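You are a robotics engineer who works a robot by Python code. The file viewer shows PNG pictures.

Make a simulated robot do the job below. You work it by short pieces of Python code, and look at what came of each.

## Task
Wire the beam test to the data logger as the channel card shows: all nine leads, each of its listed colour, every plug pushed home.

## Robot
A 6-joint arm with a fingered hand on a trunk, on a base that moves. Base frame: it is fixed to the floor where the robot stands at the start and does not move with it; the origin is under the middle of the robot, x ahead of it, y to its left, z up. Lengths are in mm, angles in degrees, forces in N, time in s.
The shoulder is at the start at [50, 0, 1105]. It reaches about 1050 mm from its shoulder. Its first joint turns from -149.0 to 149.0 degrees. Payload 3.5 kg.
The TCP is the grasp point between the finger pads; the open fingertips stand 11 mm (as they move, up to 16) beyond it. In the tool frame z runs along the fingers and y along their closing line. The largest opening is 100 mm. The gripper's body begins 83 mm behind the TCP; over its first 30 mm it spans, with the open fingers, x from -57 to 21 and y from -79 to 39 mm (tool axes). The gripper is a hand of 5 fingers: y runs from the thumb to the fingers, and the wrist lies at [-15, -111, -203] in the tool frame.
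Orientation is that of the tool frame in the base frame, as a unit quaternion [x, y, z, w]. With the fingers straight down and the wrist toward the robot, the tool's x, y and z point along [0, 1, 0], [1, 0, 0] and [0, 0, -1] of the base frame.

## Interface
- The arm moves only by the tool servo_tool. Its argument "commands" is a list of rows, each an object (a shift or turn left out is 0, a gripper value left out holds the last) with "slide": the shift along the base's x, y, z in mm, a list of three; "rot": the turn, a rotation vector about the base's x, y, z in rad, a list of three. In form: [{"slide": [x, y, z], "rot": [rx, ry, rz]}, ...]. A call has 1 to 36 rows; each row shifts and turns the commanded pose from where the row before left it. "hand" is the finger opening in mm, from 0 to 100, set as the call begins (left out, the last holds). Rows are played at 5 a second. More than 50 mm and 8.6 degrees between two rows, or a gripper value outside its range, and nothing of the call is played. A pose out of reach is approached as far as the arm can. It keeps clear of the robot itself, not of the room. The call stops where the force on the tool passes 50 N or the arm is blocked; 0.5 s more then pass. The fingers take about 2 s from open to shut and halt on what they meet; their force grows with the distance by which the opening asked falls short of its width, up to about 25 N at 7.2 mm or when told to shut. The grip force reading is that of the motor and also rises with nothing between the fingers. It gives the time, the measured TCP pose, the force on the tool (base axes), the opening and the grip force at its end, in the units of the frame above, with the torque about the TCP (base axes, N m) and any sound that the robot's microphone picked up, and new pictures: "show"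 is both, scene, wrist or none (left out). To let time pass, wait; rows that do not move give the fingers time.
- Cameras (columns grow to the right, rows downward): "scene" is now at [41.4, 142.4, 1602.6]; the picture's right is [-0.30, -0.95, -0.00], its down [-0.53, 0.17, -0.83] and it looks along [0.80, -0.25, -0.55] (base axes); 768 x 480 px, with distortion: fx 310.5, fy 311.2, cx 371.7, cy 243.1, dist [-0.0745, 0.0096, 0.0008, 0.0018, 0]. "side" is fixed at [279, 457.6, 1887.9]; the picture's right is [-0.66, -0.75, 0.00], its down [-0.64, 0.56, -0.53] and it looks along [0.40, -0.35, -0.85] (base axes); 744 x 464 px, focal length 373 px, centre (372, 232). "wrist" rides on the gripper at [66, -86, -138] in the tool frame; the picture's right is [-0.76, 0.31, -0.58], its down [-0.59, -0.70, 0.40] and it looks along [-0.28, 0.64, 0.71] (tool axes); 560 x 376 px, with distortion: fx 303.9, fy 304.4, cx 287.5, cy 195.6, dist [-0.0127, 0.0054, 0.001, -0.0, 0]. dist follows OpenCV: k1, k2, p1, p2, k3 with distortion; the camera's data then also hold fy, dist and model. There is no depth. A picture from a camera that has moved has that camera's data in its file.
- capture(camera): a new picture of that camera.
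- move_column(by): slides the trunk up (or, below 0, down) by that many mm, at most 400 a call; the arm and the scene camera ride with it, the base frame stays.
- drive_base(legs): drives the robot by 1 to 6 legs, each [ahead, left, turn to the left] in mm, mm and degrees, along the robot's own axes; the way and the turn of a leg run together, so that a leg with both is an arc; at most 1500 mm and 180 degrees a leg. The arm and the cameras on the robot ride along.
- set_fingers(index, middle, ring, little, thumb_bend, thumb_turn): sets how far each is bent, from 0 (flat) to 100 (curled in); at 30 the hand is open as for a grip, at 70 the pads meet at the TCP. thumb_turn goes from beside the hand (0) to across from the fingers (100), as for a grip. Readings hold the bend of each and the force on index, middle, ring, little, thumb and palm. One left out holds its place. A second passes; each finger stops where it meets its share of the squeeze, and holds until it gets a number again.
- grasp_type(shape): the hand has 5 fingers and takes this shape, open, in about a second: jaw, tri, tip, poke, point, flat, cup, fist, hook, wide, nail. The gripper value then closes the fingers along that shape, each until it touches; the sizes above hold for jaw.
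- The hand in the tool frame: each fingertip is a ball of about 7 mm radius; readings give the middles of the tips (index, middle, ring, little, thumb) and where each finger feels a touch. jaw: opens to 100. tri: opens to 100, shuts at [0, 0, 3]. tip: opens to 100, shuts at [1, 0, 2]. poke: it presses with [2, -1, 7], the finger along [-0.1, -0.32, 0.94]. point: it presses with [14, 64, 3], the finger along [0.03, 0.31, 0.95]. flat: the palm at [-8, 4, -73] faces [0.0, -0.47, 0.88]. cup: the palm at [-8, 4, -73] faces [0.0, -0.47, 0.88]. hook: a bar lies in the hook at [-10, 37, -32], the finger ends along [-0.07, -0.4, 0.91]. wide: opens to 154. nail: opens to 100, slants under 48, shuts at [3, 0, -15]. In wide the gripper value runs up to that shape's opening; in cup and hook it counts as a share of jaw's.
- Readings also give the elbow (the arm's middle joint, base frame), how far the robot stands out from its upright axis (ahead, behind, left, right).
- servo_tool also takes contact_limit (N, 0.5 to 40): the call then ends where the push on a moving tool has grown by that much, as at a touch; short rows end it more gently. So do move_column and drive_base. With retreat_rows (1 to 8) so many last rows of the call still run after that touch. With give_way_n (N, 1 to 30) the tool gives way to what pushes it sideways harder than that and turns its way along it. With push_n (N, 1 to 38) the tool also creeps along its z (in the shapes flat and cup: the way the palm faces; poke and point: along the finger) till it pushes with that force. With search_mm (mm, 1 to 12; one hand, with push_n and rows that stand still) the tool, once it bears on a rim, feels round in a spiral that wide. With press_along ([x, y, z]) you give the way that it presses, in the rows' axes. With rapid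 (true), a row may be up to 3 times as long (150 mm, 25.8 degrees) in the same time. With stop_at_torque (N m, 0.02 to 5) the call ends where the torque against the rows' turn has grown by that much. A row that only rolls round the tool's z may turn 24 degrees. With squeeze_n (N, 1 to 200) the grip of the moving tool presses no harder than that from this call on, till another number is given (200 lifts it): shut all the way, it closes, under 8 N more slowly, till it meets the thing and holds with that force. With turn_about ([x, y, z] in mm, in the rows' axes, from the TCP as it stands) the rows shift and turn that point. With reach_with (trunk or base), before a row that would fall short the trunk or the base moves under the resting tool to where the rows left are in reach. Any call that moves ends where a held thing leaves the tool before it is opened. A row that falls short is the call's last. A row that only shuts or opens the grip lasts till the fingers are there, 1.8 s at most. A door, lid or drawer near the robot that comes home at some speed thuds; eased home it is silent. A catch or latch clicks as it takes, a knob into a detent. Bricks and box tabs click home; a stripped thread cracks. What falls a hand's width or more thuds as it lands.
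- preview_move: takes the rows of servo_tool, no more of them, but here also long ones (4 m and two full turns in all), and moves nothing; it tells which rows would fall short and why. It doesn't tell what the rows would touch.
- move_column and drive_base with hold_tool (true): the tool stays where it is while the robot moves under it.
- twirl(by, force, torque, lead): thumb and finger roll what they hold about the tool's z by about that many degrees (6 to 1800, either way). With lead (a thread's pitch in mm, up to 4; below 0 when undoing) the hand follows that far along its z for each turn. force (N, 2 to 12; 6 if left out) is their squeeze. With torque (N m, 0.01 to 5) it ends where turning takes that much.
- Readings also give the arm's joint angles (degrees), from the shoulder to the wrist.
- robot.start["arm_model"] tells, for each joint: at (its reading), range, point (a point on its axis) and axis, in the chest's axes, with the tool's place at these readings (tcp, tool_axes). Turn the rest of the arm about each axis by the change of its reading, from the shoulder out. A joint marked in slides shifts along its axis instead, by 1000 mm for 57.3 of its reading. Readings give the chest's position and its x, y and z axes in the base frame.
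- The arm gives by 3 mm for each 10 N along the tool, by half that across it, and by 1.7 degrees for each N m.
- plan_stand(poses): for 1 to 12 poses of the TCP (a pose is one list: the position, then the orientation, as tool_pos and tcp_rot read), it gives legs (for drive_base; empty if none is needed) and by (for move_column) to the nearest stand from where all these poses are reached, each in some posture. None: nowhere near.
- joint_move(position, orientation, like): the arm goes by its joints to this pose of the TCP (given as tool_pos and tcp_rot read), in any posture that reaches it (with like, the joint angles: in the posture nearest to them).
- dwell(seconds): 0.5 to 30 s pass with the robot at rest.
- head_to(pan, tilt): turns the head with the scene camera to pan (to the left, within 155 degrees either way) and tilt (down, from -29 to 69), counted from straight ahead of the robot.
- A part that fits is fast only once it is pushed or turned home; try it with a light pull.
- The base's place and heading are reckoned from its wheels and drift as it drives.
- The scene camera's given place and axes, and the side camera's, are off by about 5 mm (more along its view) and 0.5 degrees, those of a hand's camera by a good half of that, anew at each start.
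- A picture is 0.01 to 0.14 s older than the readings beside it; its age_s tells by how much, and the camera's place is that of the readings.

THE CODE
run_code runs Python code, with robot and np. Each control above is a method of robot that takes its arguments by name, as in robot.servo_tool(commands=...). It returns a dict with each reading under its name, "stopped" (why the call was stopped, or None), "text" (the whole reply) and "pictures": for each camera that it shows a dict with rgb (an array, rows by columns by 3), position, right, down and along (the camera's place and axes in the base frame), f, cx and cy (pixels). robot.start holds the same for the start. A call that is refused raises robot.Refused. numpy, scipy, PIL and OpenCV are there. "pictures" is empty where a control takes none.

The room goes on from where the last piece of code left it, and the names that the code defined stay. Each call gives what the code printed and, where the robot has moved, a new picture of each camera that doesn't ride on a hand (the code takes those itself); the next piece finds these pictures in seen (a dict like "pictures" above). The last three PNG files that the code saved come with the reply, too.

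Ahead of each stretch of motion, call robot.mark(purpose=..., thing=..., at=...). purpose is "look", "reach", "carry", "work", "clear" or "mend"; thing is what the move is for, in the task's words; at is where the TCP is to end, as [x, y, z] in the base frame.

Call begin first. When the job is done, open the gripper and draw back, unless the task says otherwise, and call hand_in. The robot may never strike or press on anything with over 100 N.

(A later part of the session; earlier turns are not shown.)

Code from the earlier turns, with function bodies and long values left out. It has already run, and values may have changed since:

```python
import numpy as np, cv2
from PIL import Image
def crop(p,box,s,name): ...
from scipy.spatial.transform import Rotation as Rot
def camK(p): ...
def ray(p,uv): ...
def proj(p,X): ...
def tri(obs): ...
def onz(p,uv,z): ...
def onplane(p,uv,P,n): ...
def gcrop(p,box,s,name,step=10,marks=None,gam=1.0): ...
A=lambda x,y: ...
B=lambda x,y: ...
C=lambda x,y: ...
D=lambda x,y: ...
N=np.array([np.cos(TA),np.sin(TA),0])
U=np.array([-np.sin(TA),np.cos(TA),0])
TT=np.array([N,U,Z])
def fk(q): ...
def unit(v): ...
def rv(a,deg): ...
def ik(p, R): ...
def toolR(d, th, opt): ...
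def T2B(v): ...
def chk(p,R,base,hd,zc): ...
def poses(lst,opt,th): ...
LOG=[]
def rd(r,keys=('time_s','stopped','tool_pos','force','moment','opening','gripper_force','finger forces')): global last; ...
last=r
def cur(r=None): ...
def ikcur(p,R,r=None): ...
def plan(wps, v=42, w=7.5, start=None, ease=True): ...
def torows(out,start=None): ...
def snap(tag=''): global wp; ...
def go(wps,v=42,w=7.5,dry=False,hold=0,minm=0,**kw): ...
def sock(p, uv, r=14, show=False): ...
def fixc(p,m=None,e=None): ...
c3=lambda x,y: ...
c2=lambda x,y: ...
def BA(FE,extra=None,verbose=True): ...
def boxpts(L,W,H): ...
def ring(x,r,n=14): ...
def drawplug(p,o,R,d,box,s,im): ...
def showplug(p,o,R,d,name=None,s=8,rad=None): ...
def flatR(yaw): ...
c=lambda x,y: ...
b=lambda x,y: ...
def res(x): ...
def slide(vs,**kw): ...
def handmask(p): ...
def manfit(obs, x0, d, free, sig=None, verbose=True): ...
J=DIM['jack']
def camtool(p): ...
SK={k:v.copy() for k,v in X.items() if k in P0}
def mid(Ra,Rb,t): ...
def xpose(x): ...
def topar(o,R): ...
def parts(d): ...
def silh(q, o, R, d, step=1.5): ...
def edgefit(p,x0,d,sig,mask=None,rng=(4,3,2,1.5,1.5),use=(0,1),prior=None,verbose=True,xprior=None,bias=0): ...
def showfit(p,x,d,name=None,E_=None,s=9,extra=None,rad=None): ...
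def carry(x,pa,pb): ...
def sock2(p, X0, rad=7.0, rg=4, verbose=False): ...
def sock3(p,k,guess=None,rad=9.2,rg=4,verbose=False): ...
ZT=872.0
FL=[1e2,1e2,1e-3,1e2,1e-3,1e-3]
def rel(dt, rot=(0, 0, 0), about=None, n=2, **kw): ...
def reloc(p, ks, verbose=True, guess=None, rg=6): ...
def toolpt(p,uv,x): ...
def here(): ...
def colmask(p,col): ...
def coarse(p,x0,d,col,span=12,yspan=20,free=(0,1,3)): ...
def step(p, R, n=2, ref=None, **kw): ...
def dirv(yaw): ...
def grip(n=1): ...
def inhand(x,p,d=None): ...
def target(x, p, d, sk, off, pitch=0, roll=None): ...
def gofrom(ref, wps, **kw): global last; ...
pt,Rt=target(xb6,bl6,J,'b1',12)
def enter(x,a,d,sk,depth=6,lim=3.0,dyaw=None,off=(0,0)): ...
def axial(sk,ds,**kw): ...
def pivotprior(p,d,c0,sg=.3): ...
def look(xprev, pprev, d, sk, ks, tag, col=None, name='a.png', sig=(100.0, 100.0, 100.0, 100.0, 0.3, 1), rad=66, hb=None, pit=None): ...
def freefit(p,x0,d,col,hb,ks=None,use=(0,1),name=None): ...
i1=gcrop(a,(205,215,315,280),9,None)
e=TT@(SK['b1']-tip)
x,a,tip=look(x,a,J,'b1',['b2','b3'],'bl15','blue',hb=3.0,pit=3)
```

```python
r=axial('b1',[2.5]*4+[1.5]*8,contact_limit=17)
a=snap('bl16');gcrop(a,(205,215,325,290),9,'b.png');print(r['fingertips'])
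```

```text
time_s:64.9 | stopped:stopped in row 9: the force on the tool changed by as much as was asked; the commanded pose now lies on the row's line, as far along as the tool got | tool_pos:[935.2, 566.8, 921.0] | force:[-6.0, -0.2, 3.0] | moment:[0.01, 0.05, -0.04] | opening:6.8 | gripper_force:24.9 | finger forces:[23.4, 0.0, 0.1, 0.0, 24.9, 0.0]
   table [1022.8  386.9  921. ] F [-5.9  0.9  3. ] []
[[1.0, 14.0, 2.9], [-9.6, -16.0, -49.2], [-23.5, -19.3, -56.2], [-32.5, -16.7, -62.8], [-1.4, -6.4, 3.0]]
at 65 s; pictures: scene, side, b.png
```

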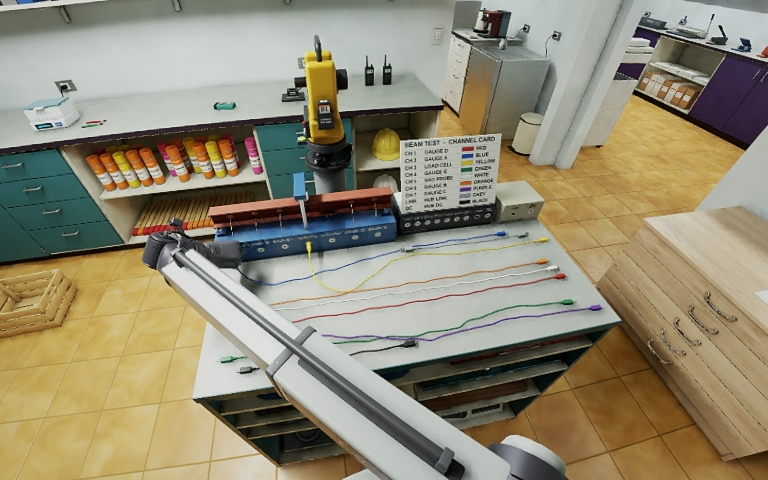

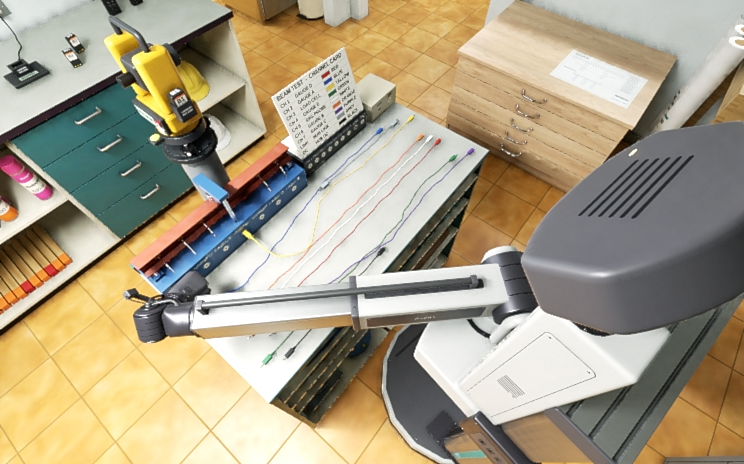

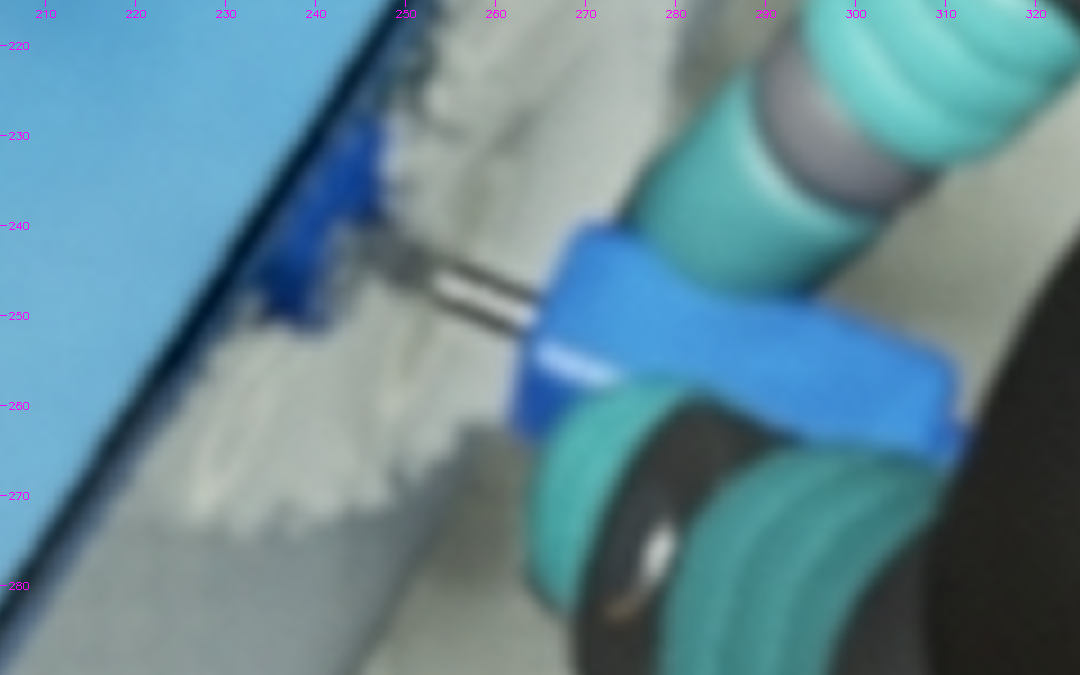

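```python
def wrench(r=None,lever=22,side=-3.5):
    r=r or last;F=TT@np.array(r.get('mean force',r['force']));M=TT@np.array(r['moment'])*1000
    C=M-np.cross([lever,side,-3],F);print('   F',F,'couple at mouth',np.round(C));return F,C
def about(dt,rot,lever,side=-3.5,n=2,hold=2,**kw):
    Rr=Rot.from_rotvec(T2B(np.radians(rot)));v=-T2B([lever,side,-3]);d=T2B(dt)+Rr.apply(v)-v
    rows=[{'slide':[float(q) for q in d/n],'rot':[float(q) for q in Rr.as_rotvec()/n]}]*n+[{'slide':[0,0,0]}]*hold
    r=robot.servo_tool(commands=rows,**kw);rd(r);wrench(r,lever,side);return r
wrench(lever=19)
r=about([-1,0,.8],[0,4,-2],19)
a=snap('bl17');gcrop(a,(205,215,325,290),9,'b.png');print(r['fingertips'])
```

```text
F [-5.9  0.9  3. ] couple at mouth [ 27.  87. -36.]
time_s:65.8 | stopped:None | tool_pos:[935.1, 568.6, 920.6] | force:[-3.0, 1.8, 0.8] | moment:[0.01, 0.04, -0.01] | opening:6.5 | gripper_force:25.3 | finger forces:[22.8, 0.0, 0.1, 0.0, 24.5, 0.1]
   F [-3.2  1.5  0.3] couple at mouth [ 13.  33. -28.]
[[1.0, 14.0, 2.9], [-9.6, -16.0, -49.2], [-23.5, -19.3, -56.2], [-32.5, -16.7, -62.8], [-1.4, -6.4, 3.0]]
at 66 s; pictures: scene, side, b.png
```

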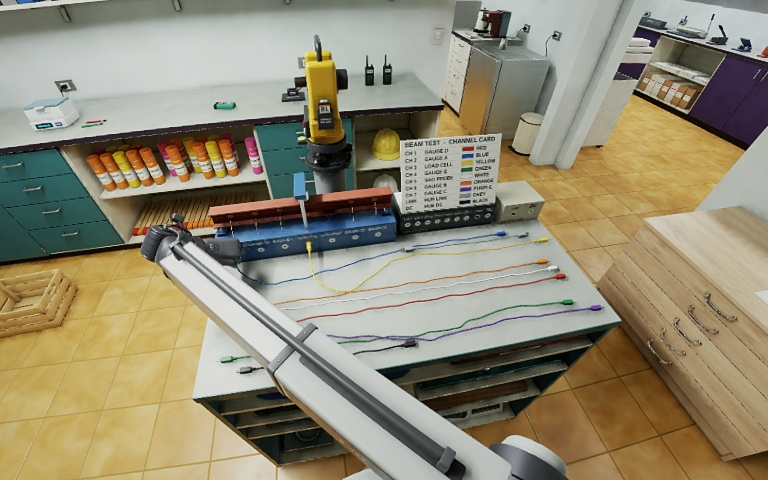

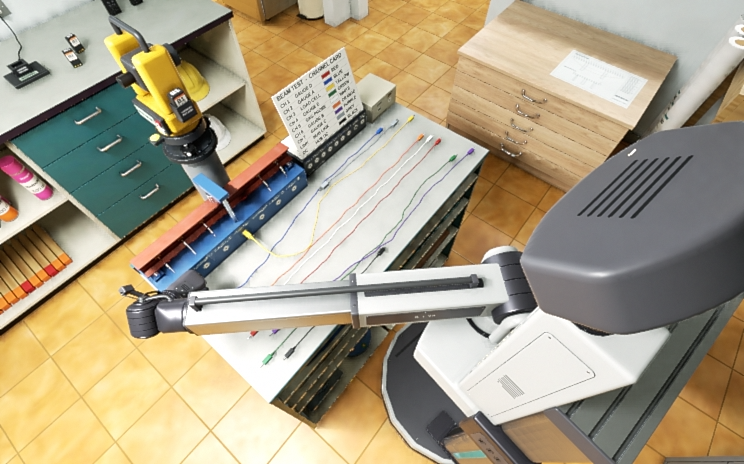

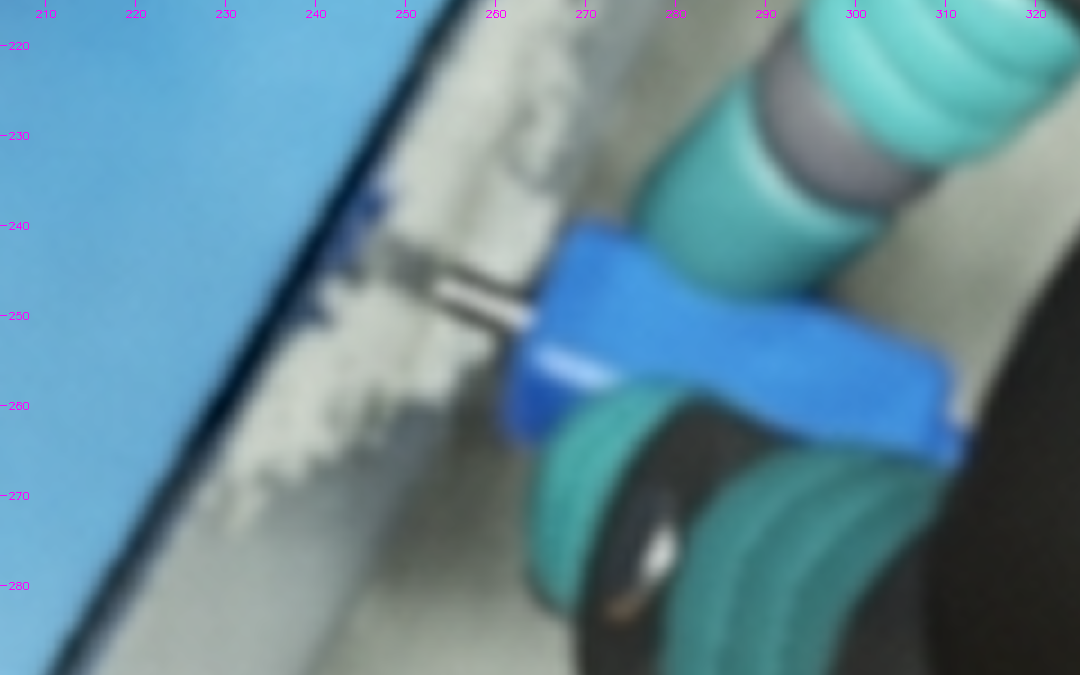

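```python
print(last['joint angles'])
r=slide([[1.2,.4,0]]+[[1.2,0,0]]*13,contact_limit=16);wrench(lever=14)
a=snap('bl18');gcrop(a,(205,215,325,290),9,'b.png');print(r['fingertips'],r['joint angles'])
```

```text
[-53.8, 89.5, 0.0, 18.7, -43.4, -96.0, 136.4]
time_s:68.5 | stopped:stopped in row 11: the force on the tool changed by as much as was asked; the commanded pose now lies on the row's line, as far along as the tool got | tool_pos:[941.1, 569.3, 922.6] | force:[-5.7, -0.9, 0.5] | moment:[-0.02, 0.0, -0.09] | opening:7.1 | gripper_force:25.2 | finger forces:[23.3, 0.0, 0.0, 0.1, 24.8, 0.1]
   table [1029.1  388.3  922.6] F [-5.8  0.2  0.5] M [-0.02, 0.004, -0.09]
   F [-5.8  0.2  0.5] couple at mouth [-18.  -7. -72.]
[[1.0, 14.0, 2.9], [-7.9, -14.8, -49.6], [-23.5, -19.3, -56.2], [-32.5, -16.7, -62.8], [-5.6, -5.8, 1.8]] [-53.5, 89.6, 0.0, 19.1, -43.4, -96.5, 136.4]
at 69 s; pictures: scene, side, b.png
```

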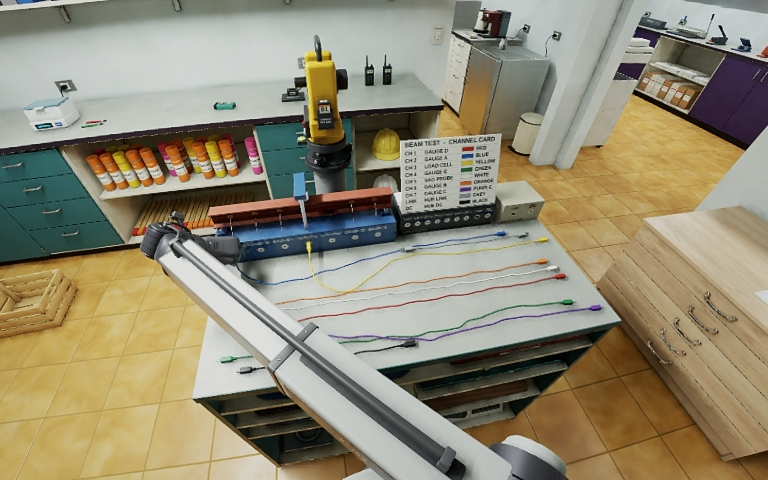

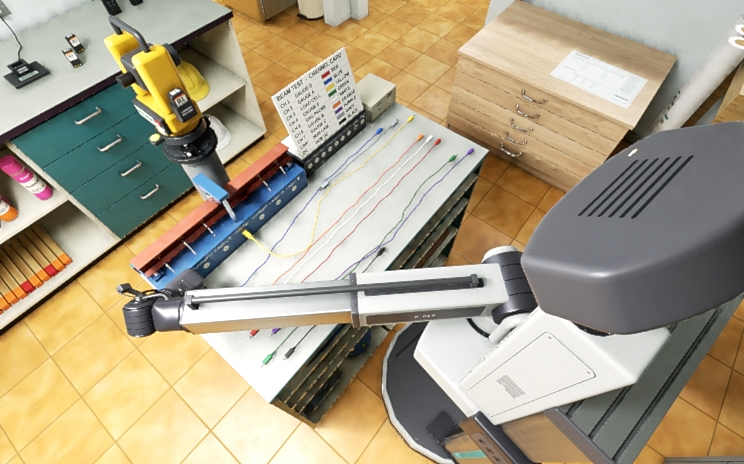

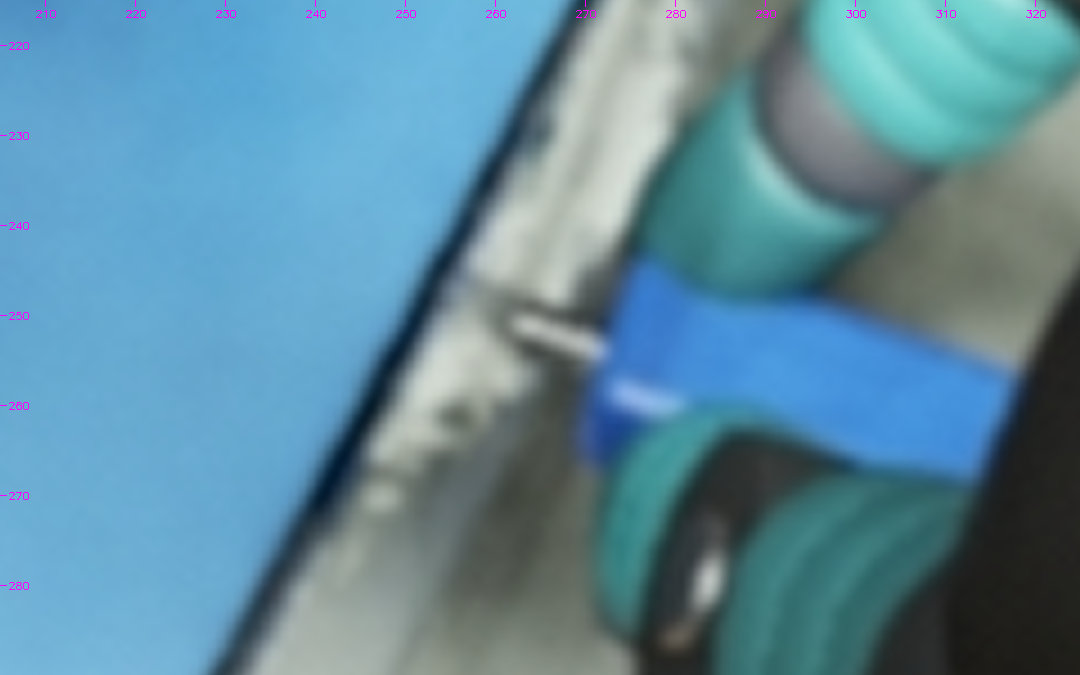

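```python
robot.mark(purpose='mend',thing='blue plug, new grip at GAUGE A',at=list(T2B([1012,386,920])))
r=slide([[-2.5,0,0],[0,0,0],[0,0,0],[0,0,0]],hand=23);print(r['fingertips'])
R45=toolR(N,45,'B')
print(ikcur(T2B([1025,386,920]),R45))
go([(T2B([1010,387,921]),R45)],v=10,w=5)
a=reloc(snap('bl19'),['b2','b3']);gcrop(a,(0,0,560,376),2,'b.png',50);print(last['fingertips'])
x0=np.r_[TT@SK['b1']+[-7,0,0],0,0,2]
x,E_=edgefit(a,coarse(a,x0,J,'blue',span=3,yspan=5),J,[1e2,1e2,.2,1e2,1,3],use=(0,),rng=(2,1.5,1.5));showfit(a,x,J,'a.png',E_,extra=[SK['b1']],rad=66);inhand(x,a)
```

```text
time_s:69.8 | stopped:None | tool_pos:[939.6, 570.4, 921.5] | force:[-0.5, 1.2, 0.4] | moment:[0.0, 0.01, -0.01] | opening:25.6 | gripper_force:0.0 | finger forces:[0.0, 0.0, 0.0, 0.1, 0.0, 0.1]
   table [1027.8  389.6  921.5] F [-0.3  1.3  0.4] M [0.002, 0.01, -0.01]
[[0.0, 23.1, 4.7], [-8.1, -13.4, -39.6], [-23.4, -17.7, -48.9], [-33.3, -17.1, -56.2], [-1.8, -20.4, 1.9]]
(np.float64(10.578508483589328), array([-56.3,  86.2,   0. ,  17.2, -55.5, -89.8, 153.5]), np.float64(779.7342458689557))
time_s:71.2 | stopped:None | tool_pos:[920.5, 563.0, 920.2] | force:[0.0, 0.4, 0.0] | moment:[0.0, 0.01, 0.02] | opening:22.2 | gripper_force:0.0 | finger forces:[0.1, 0.1, 0.0, 0.0, 0.0, 0.0]
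   table [1007.7  385.8  920.2] err [-2.3 -1.2 -0.8] [-0.3 -0.2  0.1] F [0.1 0.4 0. ]
reloc ['b2', 'b3'] shift [-0.1 -2.3  0. ] rot [0.01, 0.0, -0.0] res [0.0, -0.1, -0.0, 0.1]
[[0.3, 18.6, 4.0], [-8.3, -12.1, -31.9], [-23.6, -17.2, -40.0], [-32.4, -15.4, -48.6], [-0.3, -19.0, 3.1]]
bl19 fit [1033.5  384.4  917.7    2.8    0.     2.5] sd [0.2 0.1 0.2 0.6 0.9 1.5] n 72 med|e| 0.1 mean -0.07
   centre in tool [ 6.1 -0.1 11.4] tcp [1007.9  383.7  921.4]
at 71 s; pictures: scene, side, b.png, a.png
```

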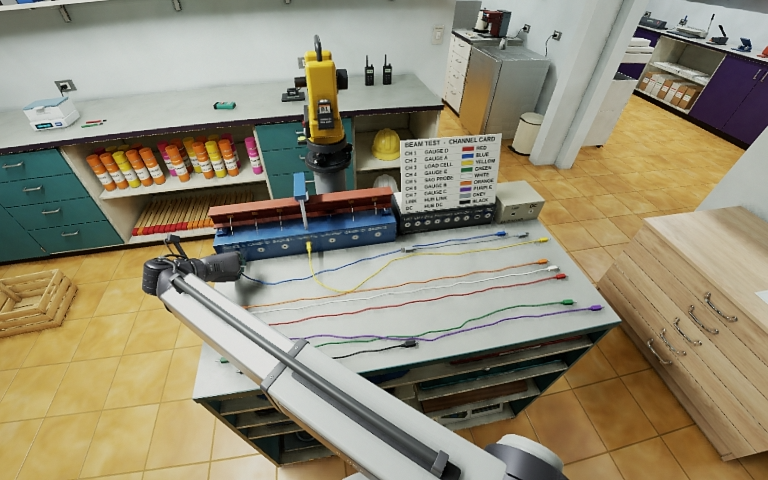

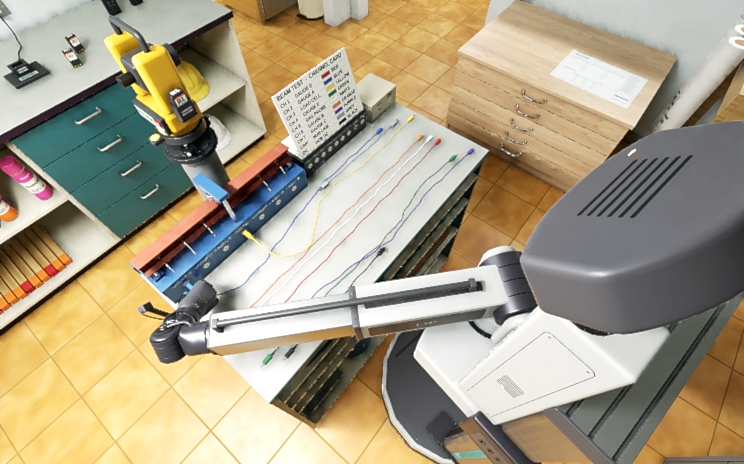

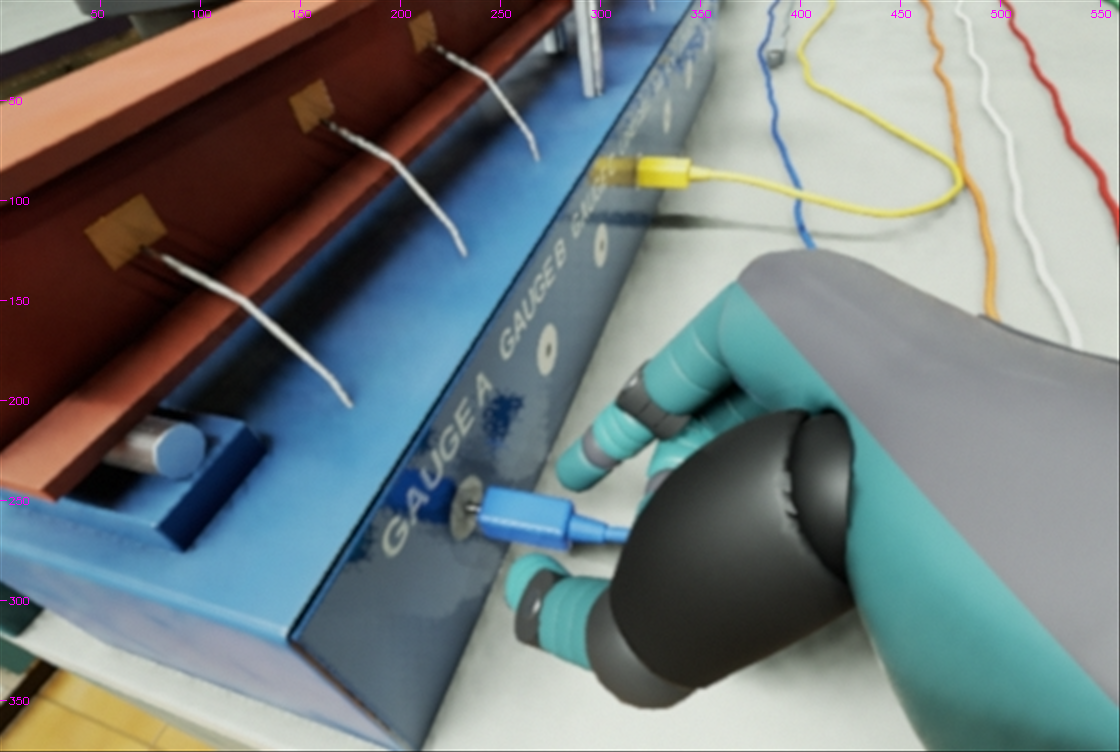

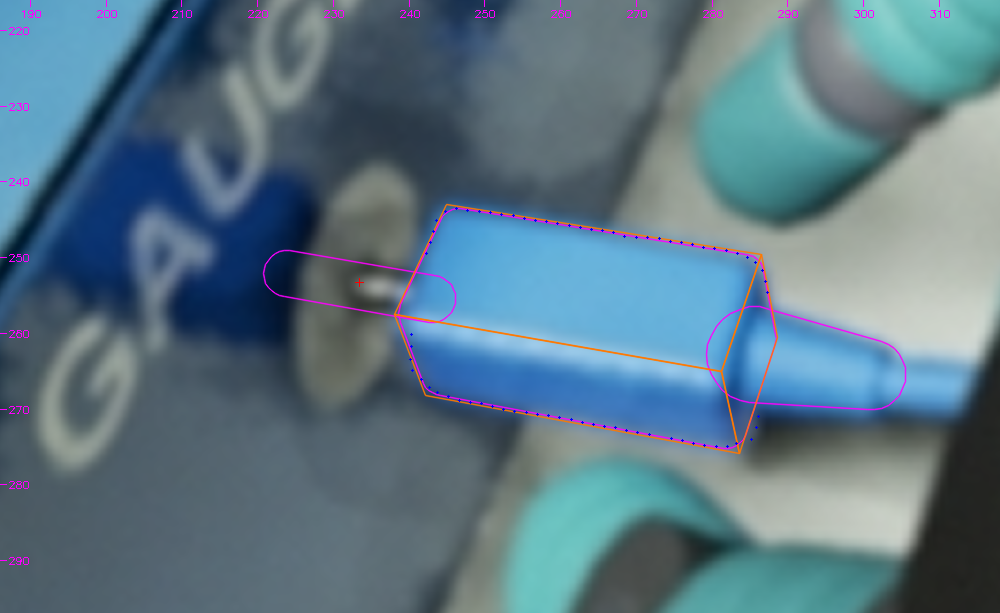

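```python
r=slide([[3,1,-.8],[2.5,.8,-.8]])
r=slide([[0,0,0]],hand=0,squeeze_n=25)
r=slide([[0,0,0]]*3);wrench(lever=27,side=-2);print(r['fingertips'],r['touch'])
a=snap('bl20');gcrop(a,(205,215,325,290),9,'b.png')
```

```text
time_s:72.1 | stopped:None | tool_pos:[927.5, 565.6, 918.4] | force:[-0.2, 0.1, -0.1] | moment:[0.03, 0.02, 0.01] | opening:22.2 | gripper_force:0.1 | finger forces:[0.0, 0.1, 0.0, 0.0, 0.0, 0.1]
   table [1015.   387.1  918.4] F [-0.2  0.1 -0.1] M [0.033, 0.014, 0.01]
time_s:74.0 | stopped:None | tool_pos:[927.6, 565.6, 918.3] | force:[-0.8, 0.8, -0.4] | moment:[0.0, -0.04, -0.05] | opening:8.1 | gripper_force:25.1 | finger forces:[20.8, 0.0, 0.0, 0.1, 21.7, 0.0]
   table [1015.1  387.1  918.3] F [-0.6  0.9 -0.4] M [-0.007, -0.039, -0.05]
time_s:75.6 | stopped:None | tool_pos:[927.6, 565.7, 918.6] | force:[1.1, 1.1, -0.2] | moment:[-0.01, 0.0, -0.01] | opening:12.4 | gripper_force:25.0 | finger forces:[22.6, 0.0, 0.1, 0.1, 22.7, 0.0]
   table [1015.2  387.2  918.6] F [ 1.3  0.9 -0.2] M [-0.01, 0.002, -0.01]
   F [ 0.3  0.6 -0. ] couple at mouth [-12.   2. -28.]
[[0.7, 13.6, 3.0], [-7.2, -16.3, -49.2], [-23.2, -18.7, -54.2], [-31.3, -17.2, -63.3], [1.3, -6.7, 2.1]] [[0.9, 10.4, 2.9], None, None, None, [1.9, -2.3, 2.6]]
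at 76 s; pictures: scene, side, b.png
```

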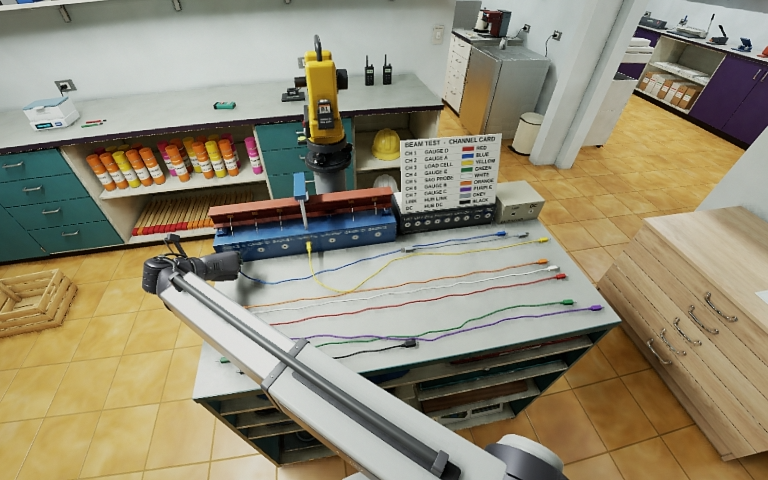

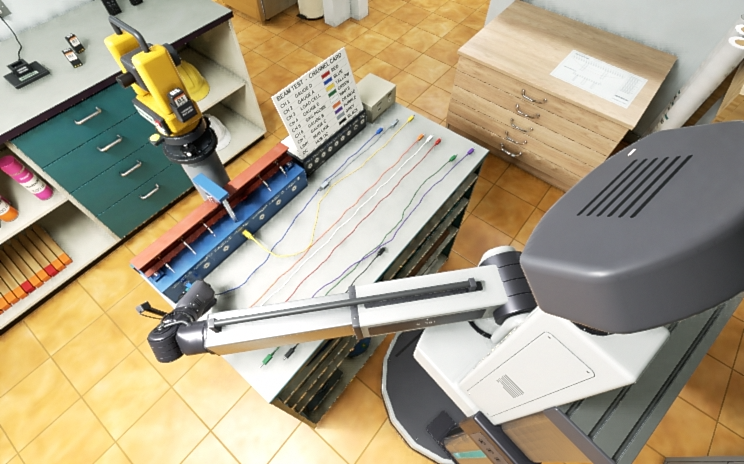

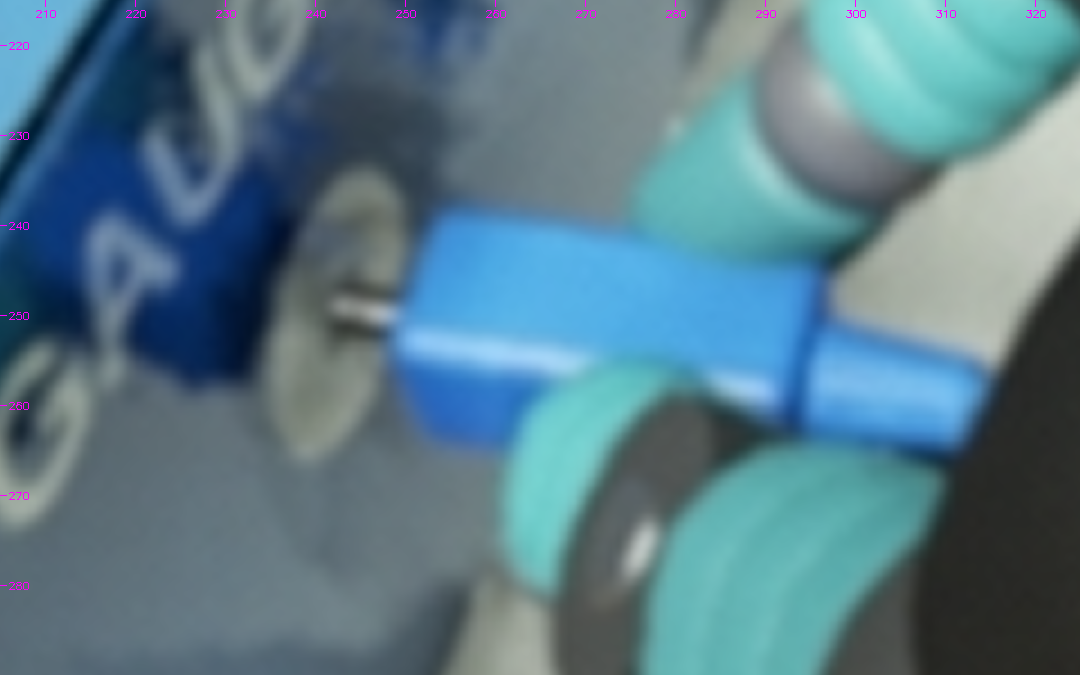

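```python
robot.mark(purpose='work',thing='blue plug into GAUGE A',at=list(T2B([1022,387,919])))
ims=[]
for d_ in([[2,1.4,0],[2,0,0]],[[2,0,0],[2,0,0]]):
    r=slide(d_+[[0,0,0]]*2);wrench(lever=25,side=-4);print(r['fingertips'][0],r['fingertips'][4])
    a=snap('bl21');ims.append(gcrop(a,(215,225,325,280),9,None))
Image.fromarray(np.vstack(ims)).save('b.png')
```

```text
time_s:76.4 | stopped:None | tool_pos:[928.4, 567.4, 920.5] | force:[-4.4, -2.2, -0.3] | moment:[0.01, 0.02, -0.1] | opening:12.5 | gripper_force:24.9 | finger forces:[22.5, 0.0, 0.0, 0.0, 21.7, 0.1]
   table [1016.3  388.7  920.5] F [-4.7 -1.4 -0.3] M [0.013, 0.018, -0.1]
   F [-4.9 -1.5 -0. ] couple at mouth [ 18.   2. -42.]
[0.7, 13.6, 3.0] [0.6, -5.8, 2.3]
time_s:77.3 | stopped:None | tool_pos:[930.3, 568.2, 918.7] | force:[-10.8, -3.8, 0.2] | moment:[-0.03, 0.07, -0.12] | opening:8.0 | gripper_force:25.3 | finger forces:[22.1, 0.1, 0.0, 0.0, 21.1, 0.0]
   table [1018.3  389.2  918.7] F [-11.3  -1.8   0.2] M [-0.017, 0.074, -0.12]
   F [-11.3  -2.1  -0.1] couple at mouth [-11.  39. -22.]
[1.1, 14.9, 3.4] [-1.3, -6.0, 1.2]
at 77 s; pictures: scene, side, b.png
```

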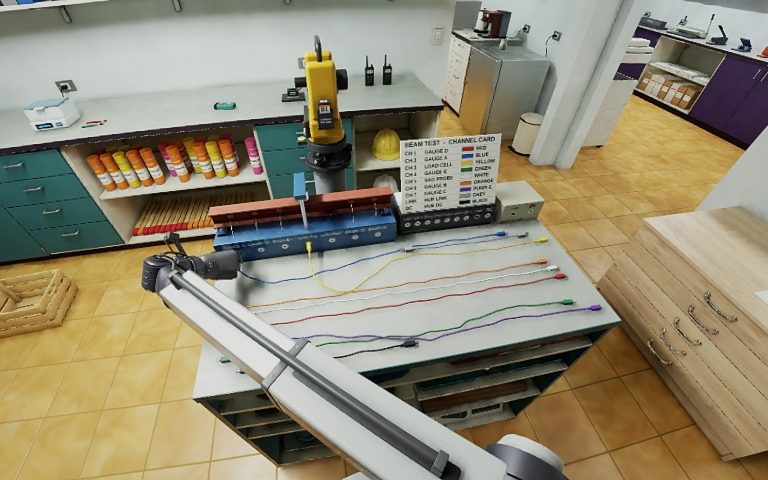

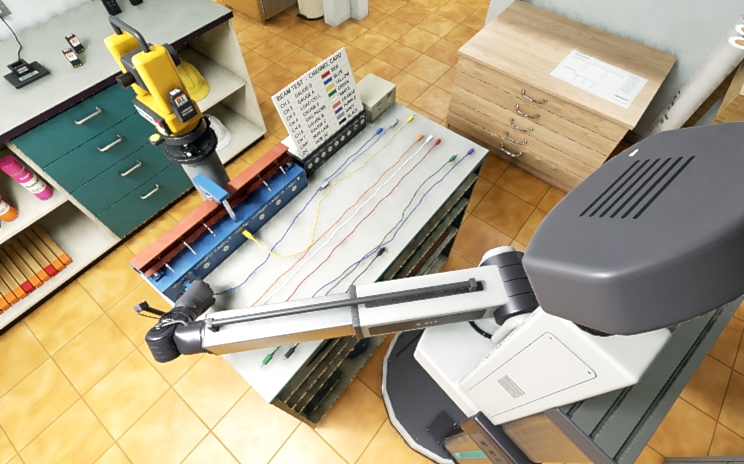

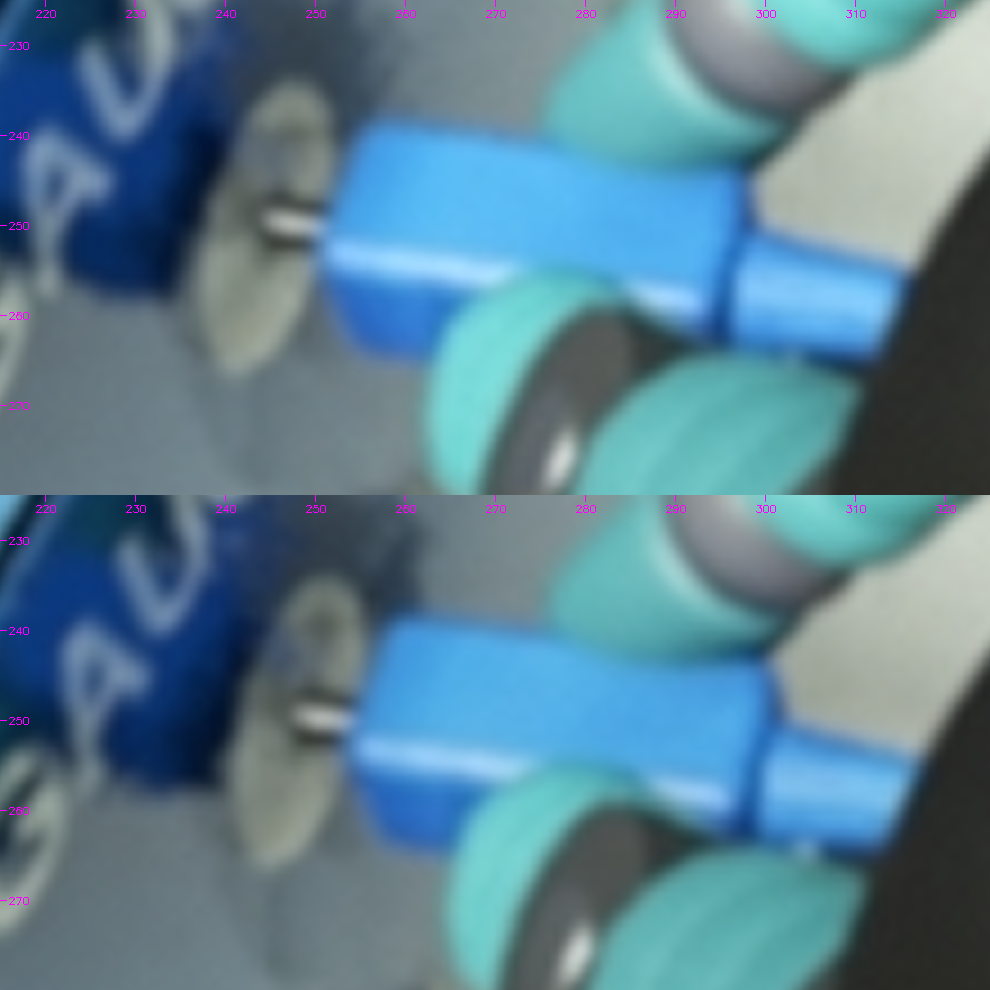

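```python
ims=[]
for d_ in([[2,0,0],[2,0,0]],[[1.5,0,0],[1.5,0,0]]):
    r=slide(d_+[[0,0,0]]*2);F,C=wrench(lever=23,side=-4);print(r['fingertips'][0],r['fingertips'][4],[l for l in r['text'].split('\n')[-3:]])
    a=snap('bl22');ims.append(gcrop(a,(215,225,325,280),9,None))
Image.fromarray(np.vstack(ims)).save('b.png')
```

```text
time_s:78.4 | stopped:None | tool_pos:[931.6, 569.7, 921.0] | force:[-15.6, -3.7, -0.7] | moment:[-0.05, 0.06, -0.14] | opening:8.0 | gripper_force:25.4 | finger forces:[22.5, 0.0, 0.0, 0.0, 21.6, 0.0]
   table [1019.8  390.4  921. ] F [-16.   -0.8  -0.7] M [-0.038, 0.068, -0.14]
   F [-15.   -1.5  -0.6] couple at mouth [-36.  10. -45.]
[1.1, 14.9, 3.4] [-3.0, -5.0, 1.0] ['chest position: [279.8, 2.3, 1103.0]', 'chest axes: [[1.0, -0.0041, 0.0022], [0.0041, 1.0, -0.0017], [-0.0022, 0.0017, 1.0]]', 'head pan, tilt: [0.0, 45.0]']
time_s:79.3 | stopped:None | tool_pos:[936.8, 568.9, 921.1] | force:[-12.6, -2.9, -1.2] | moment:[-0.01, 0.04, -0.04] | opening:7.5 | gripper_force:24.5 | finger forces:[22.0, 0.1, 0.0, 0.1, 22.3, 0.0]
   table [1024.8  388.7  921.1] F [-12.9  -0.6  -1.2] M [-0.003, 0.041, -0.04]
   F [-12.4  -0.   -1.2] couple at mouth [ -7. -24.  10.]
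[1.1, 14.9, 3.4] [-1.9, -5.8, 0.1] ['chest axes: [[1.0, -0.0041, 0.0019], [0.0041, 1.0, -0.0019], [-0.0019, 0.0019, 1.0]]', 'head pan, tilt: [0.0, 45.0]', 'heard: snap']
at 79 s; pictures: scene, side, b.png
```

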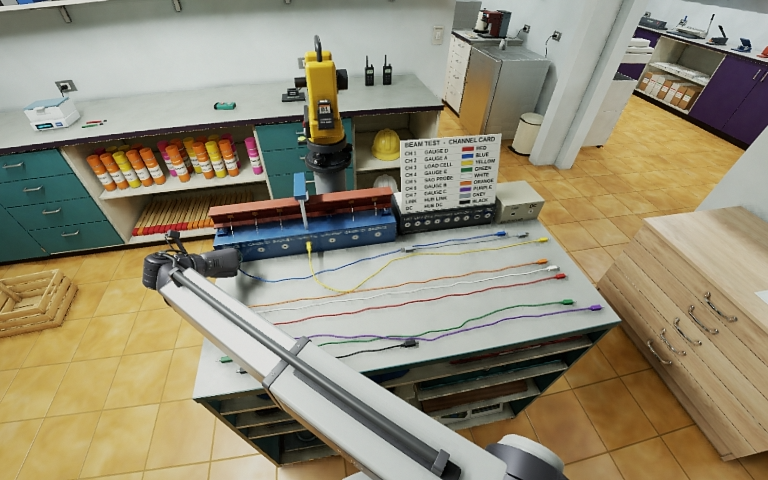

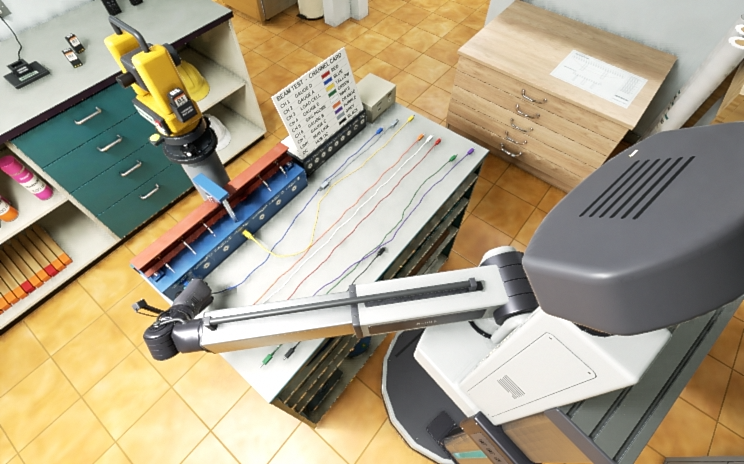

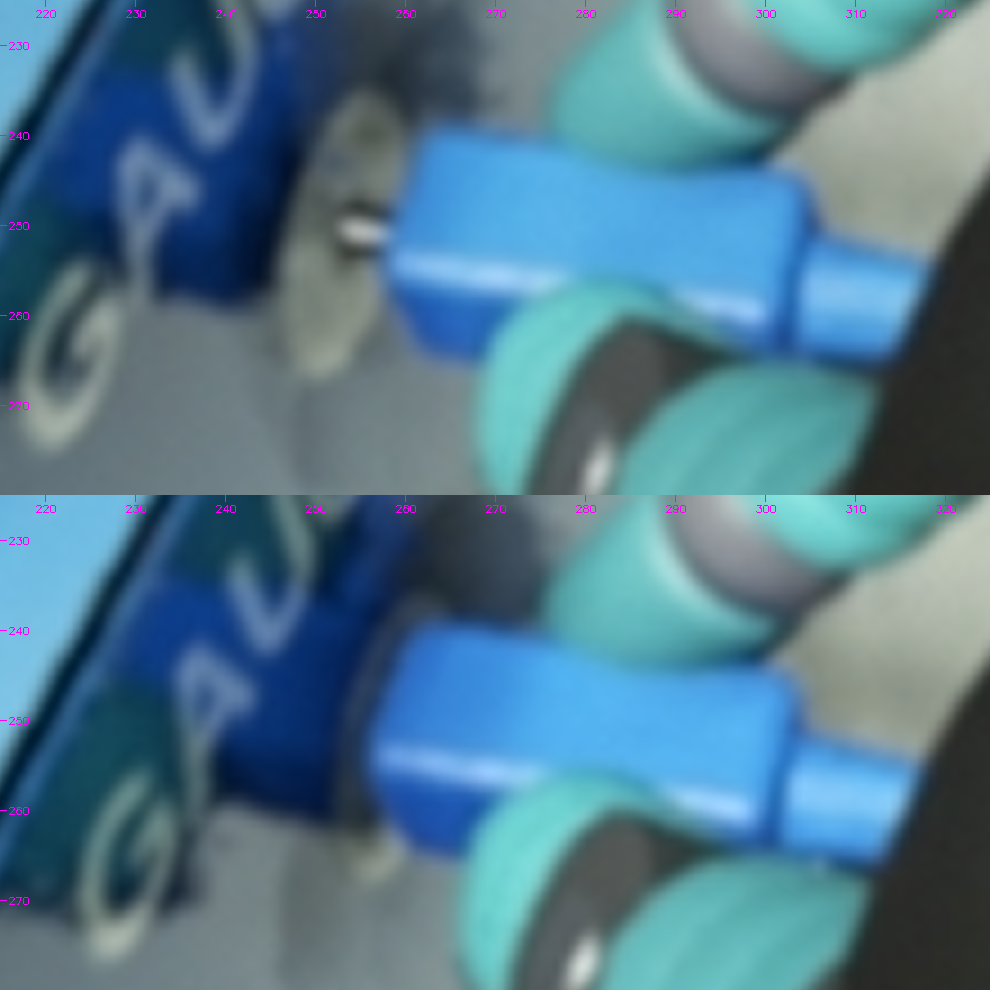

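```python
for r in LOG:
    if 'heard' in r['text']: print(r['time_s'],r.get('heard'))
def rd(r,keys=('time_s','stopped','opening','gripper_force','finger forces','heard')):
    global last
    last=r;LOG.append(r)
    print(' | '.join(f"{k}:{str(r.get(k))[:44]}" for k in keys if r.get(k) is not None))
robot.mark(purpose='clear',thing='blue lead, left plug',at=list(T2B([990,380,965])))
r=slide([[-4,0,0],[-3.5,0,0]])
r=slide([[0,0,0]]*4,hand=24)
s1=robot.capture(camera='scene')['pictures']['scene'];gcrop(s1,(380,200,580,300),6,'b.png')
```

```text
29.8 snap
79.3 snap
time_s:80.2 | opening:6.7 | gripper_force:25.1 | finger forces:[21.3, 0.0, 0.0, 0.0, 23.2, 0.0]
   table [1022.1  389.5  920.6] F [-0.4  2.4 -1.9] M [0.002, 0.01, 0.04]
time_s:81.9 | opening:22.5 | gripper_force:0.0 | finger forces:[0.1, 0.1, 0.0, 0.0, 0.1, 0.0]
   table [1022.6  389.7  920.8] F [-0.3  0.1 -0.9] M [0.01, -0.002, -0.01]
at 82 s; pictures: scene, side, b.png
```

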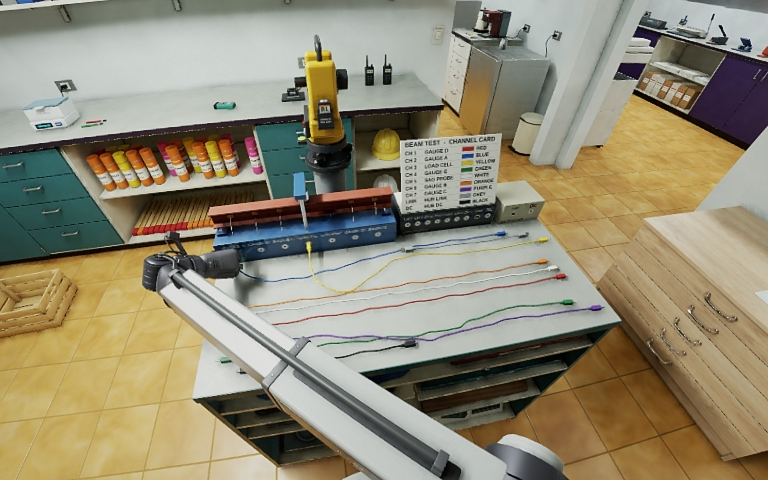

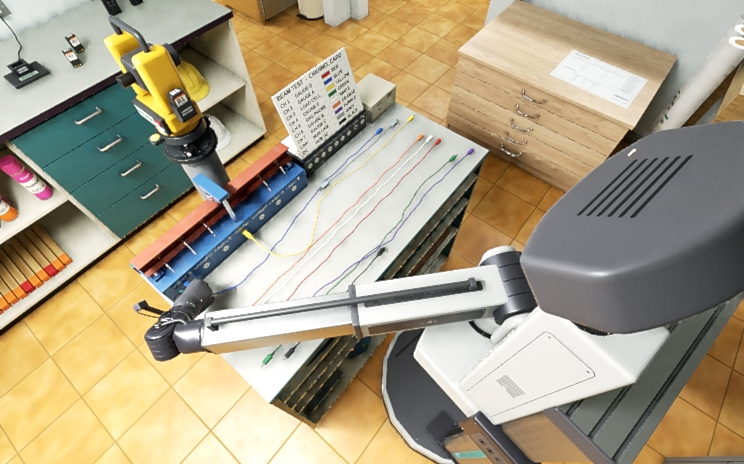

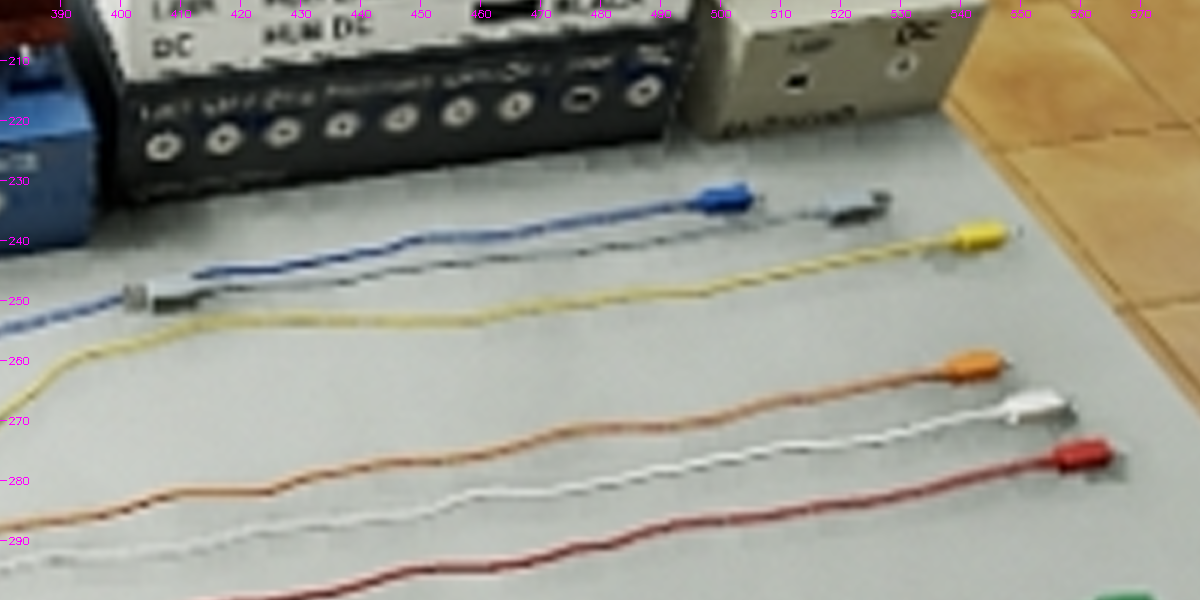

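```python
TH=40
RB=toolR(U,TH,'B');RI=toolR(N,TH,'B')
h=here();Rc=cur()[1]
robot.mark(purpose='reach',thing='orange lead, left plug',at=list(T2B([863,375,885])))
go([(T2B(h+[-4,0,22]),Rc),(T2B([950,372,975]),mid(Rc,RB,.4)),(T2B([862,345,930]),RB)])
a=snap('o1');gcrop(a,(0,0,560,376),2,'b.png',50);o1=a
xo=coarse(a,[863,392,ZT+5.6,90,0,0],J,'orange');xo,E_=edgefit(a,xo,J,FL,rng=(2,1.5,1.5));showfit(a,xo,J,'a.png',E_,rad=70)
xr=coarse(a,[799,372,ZT+5.6,90,0,0],J,'red');xr,E_=edgefit(a,xr,J,FL,rng=(2,1.5,1.5))
```

```text
time_s:85.2 | opening:22.2 | gripper_force:0.1 | finger forces:[0.0, 0.0, 0.0, 0.0, 0.0, 0.0]
   table [862.2 346.  928.4] err [ 0.2  1.  -1.6] [ 0.1 -0.2  0.2] F [-0.2 -0.3  0.1]
Traceback (most recent call last):
  File "code59", line 8, in <module>
    xo=coarse(a,[863,392,ZT+5.6,90,0,0],J,'orange');xo,E_=edgefit(a,xo,J,FL,rng=(2,1.5,1.5));showfit(a,xo,J,'a.png',E_,rad=70)
                                                          ~~~~~~~^^^^^^^^^^^^^^^^^^^^^^^^^^^
  File "code19", line 65, in edgefit
    s=least_squares(res,x);x=s.x
  File "code19", line 61, in res
    o,R=xpose(xx);W_=o+V@R.T;e=((proj(q,W_)-E_)*Nn).sum(1)+rr*q['f']/((W_-q['position'])@q['along'])+bias
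                       ~^~~~
ValueError: matmul: Input operand 1 has a mismatch in its core dimension 0, with gufunc signature (n?,k),(k,m?)->(n?,m?) (size 3 is different from 0)
at 85 s; pictures: scene, side, b.png
```

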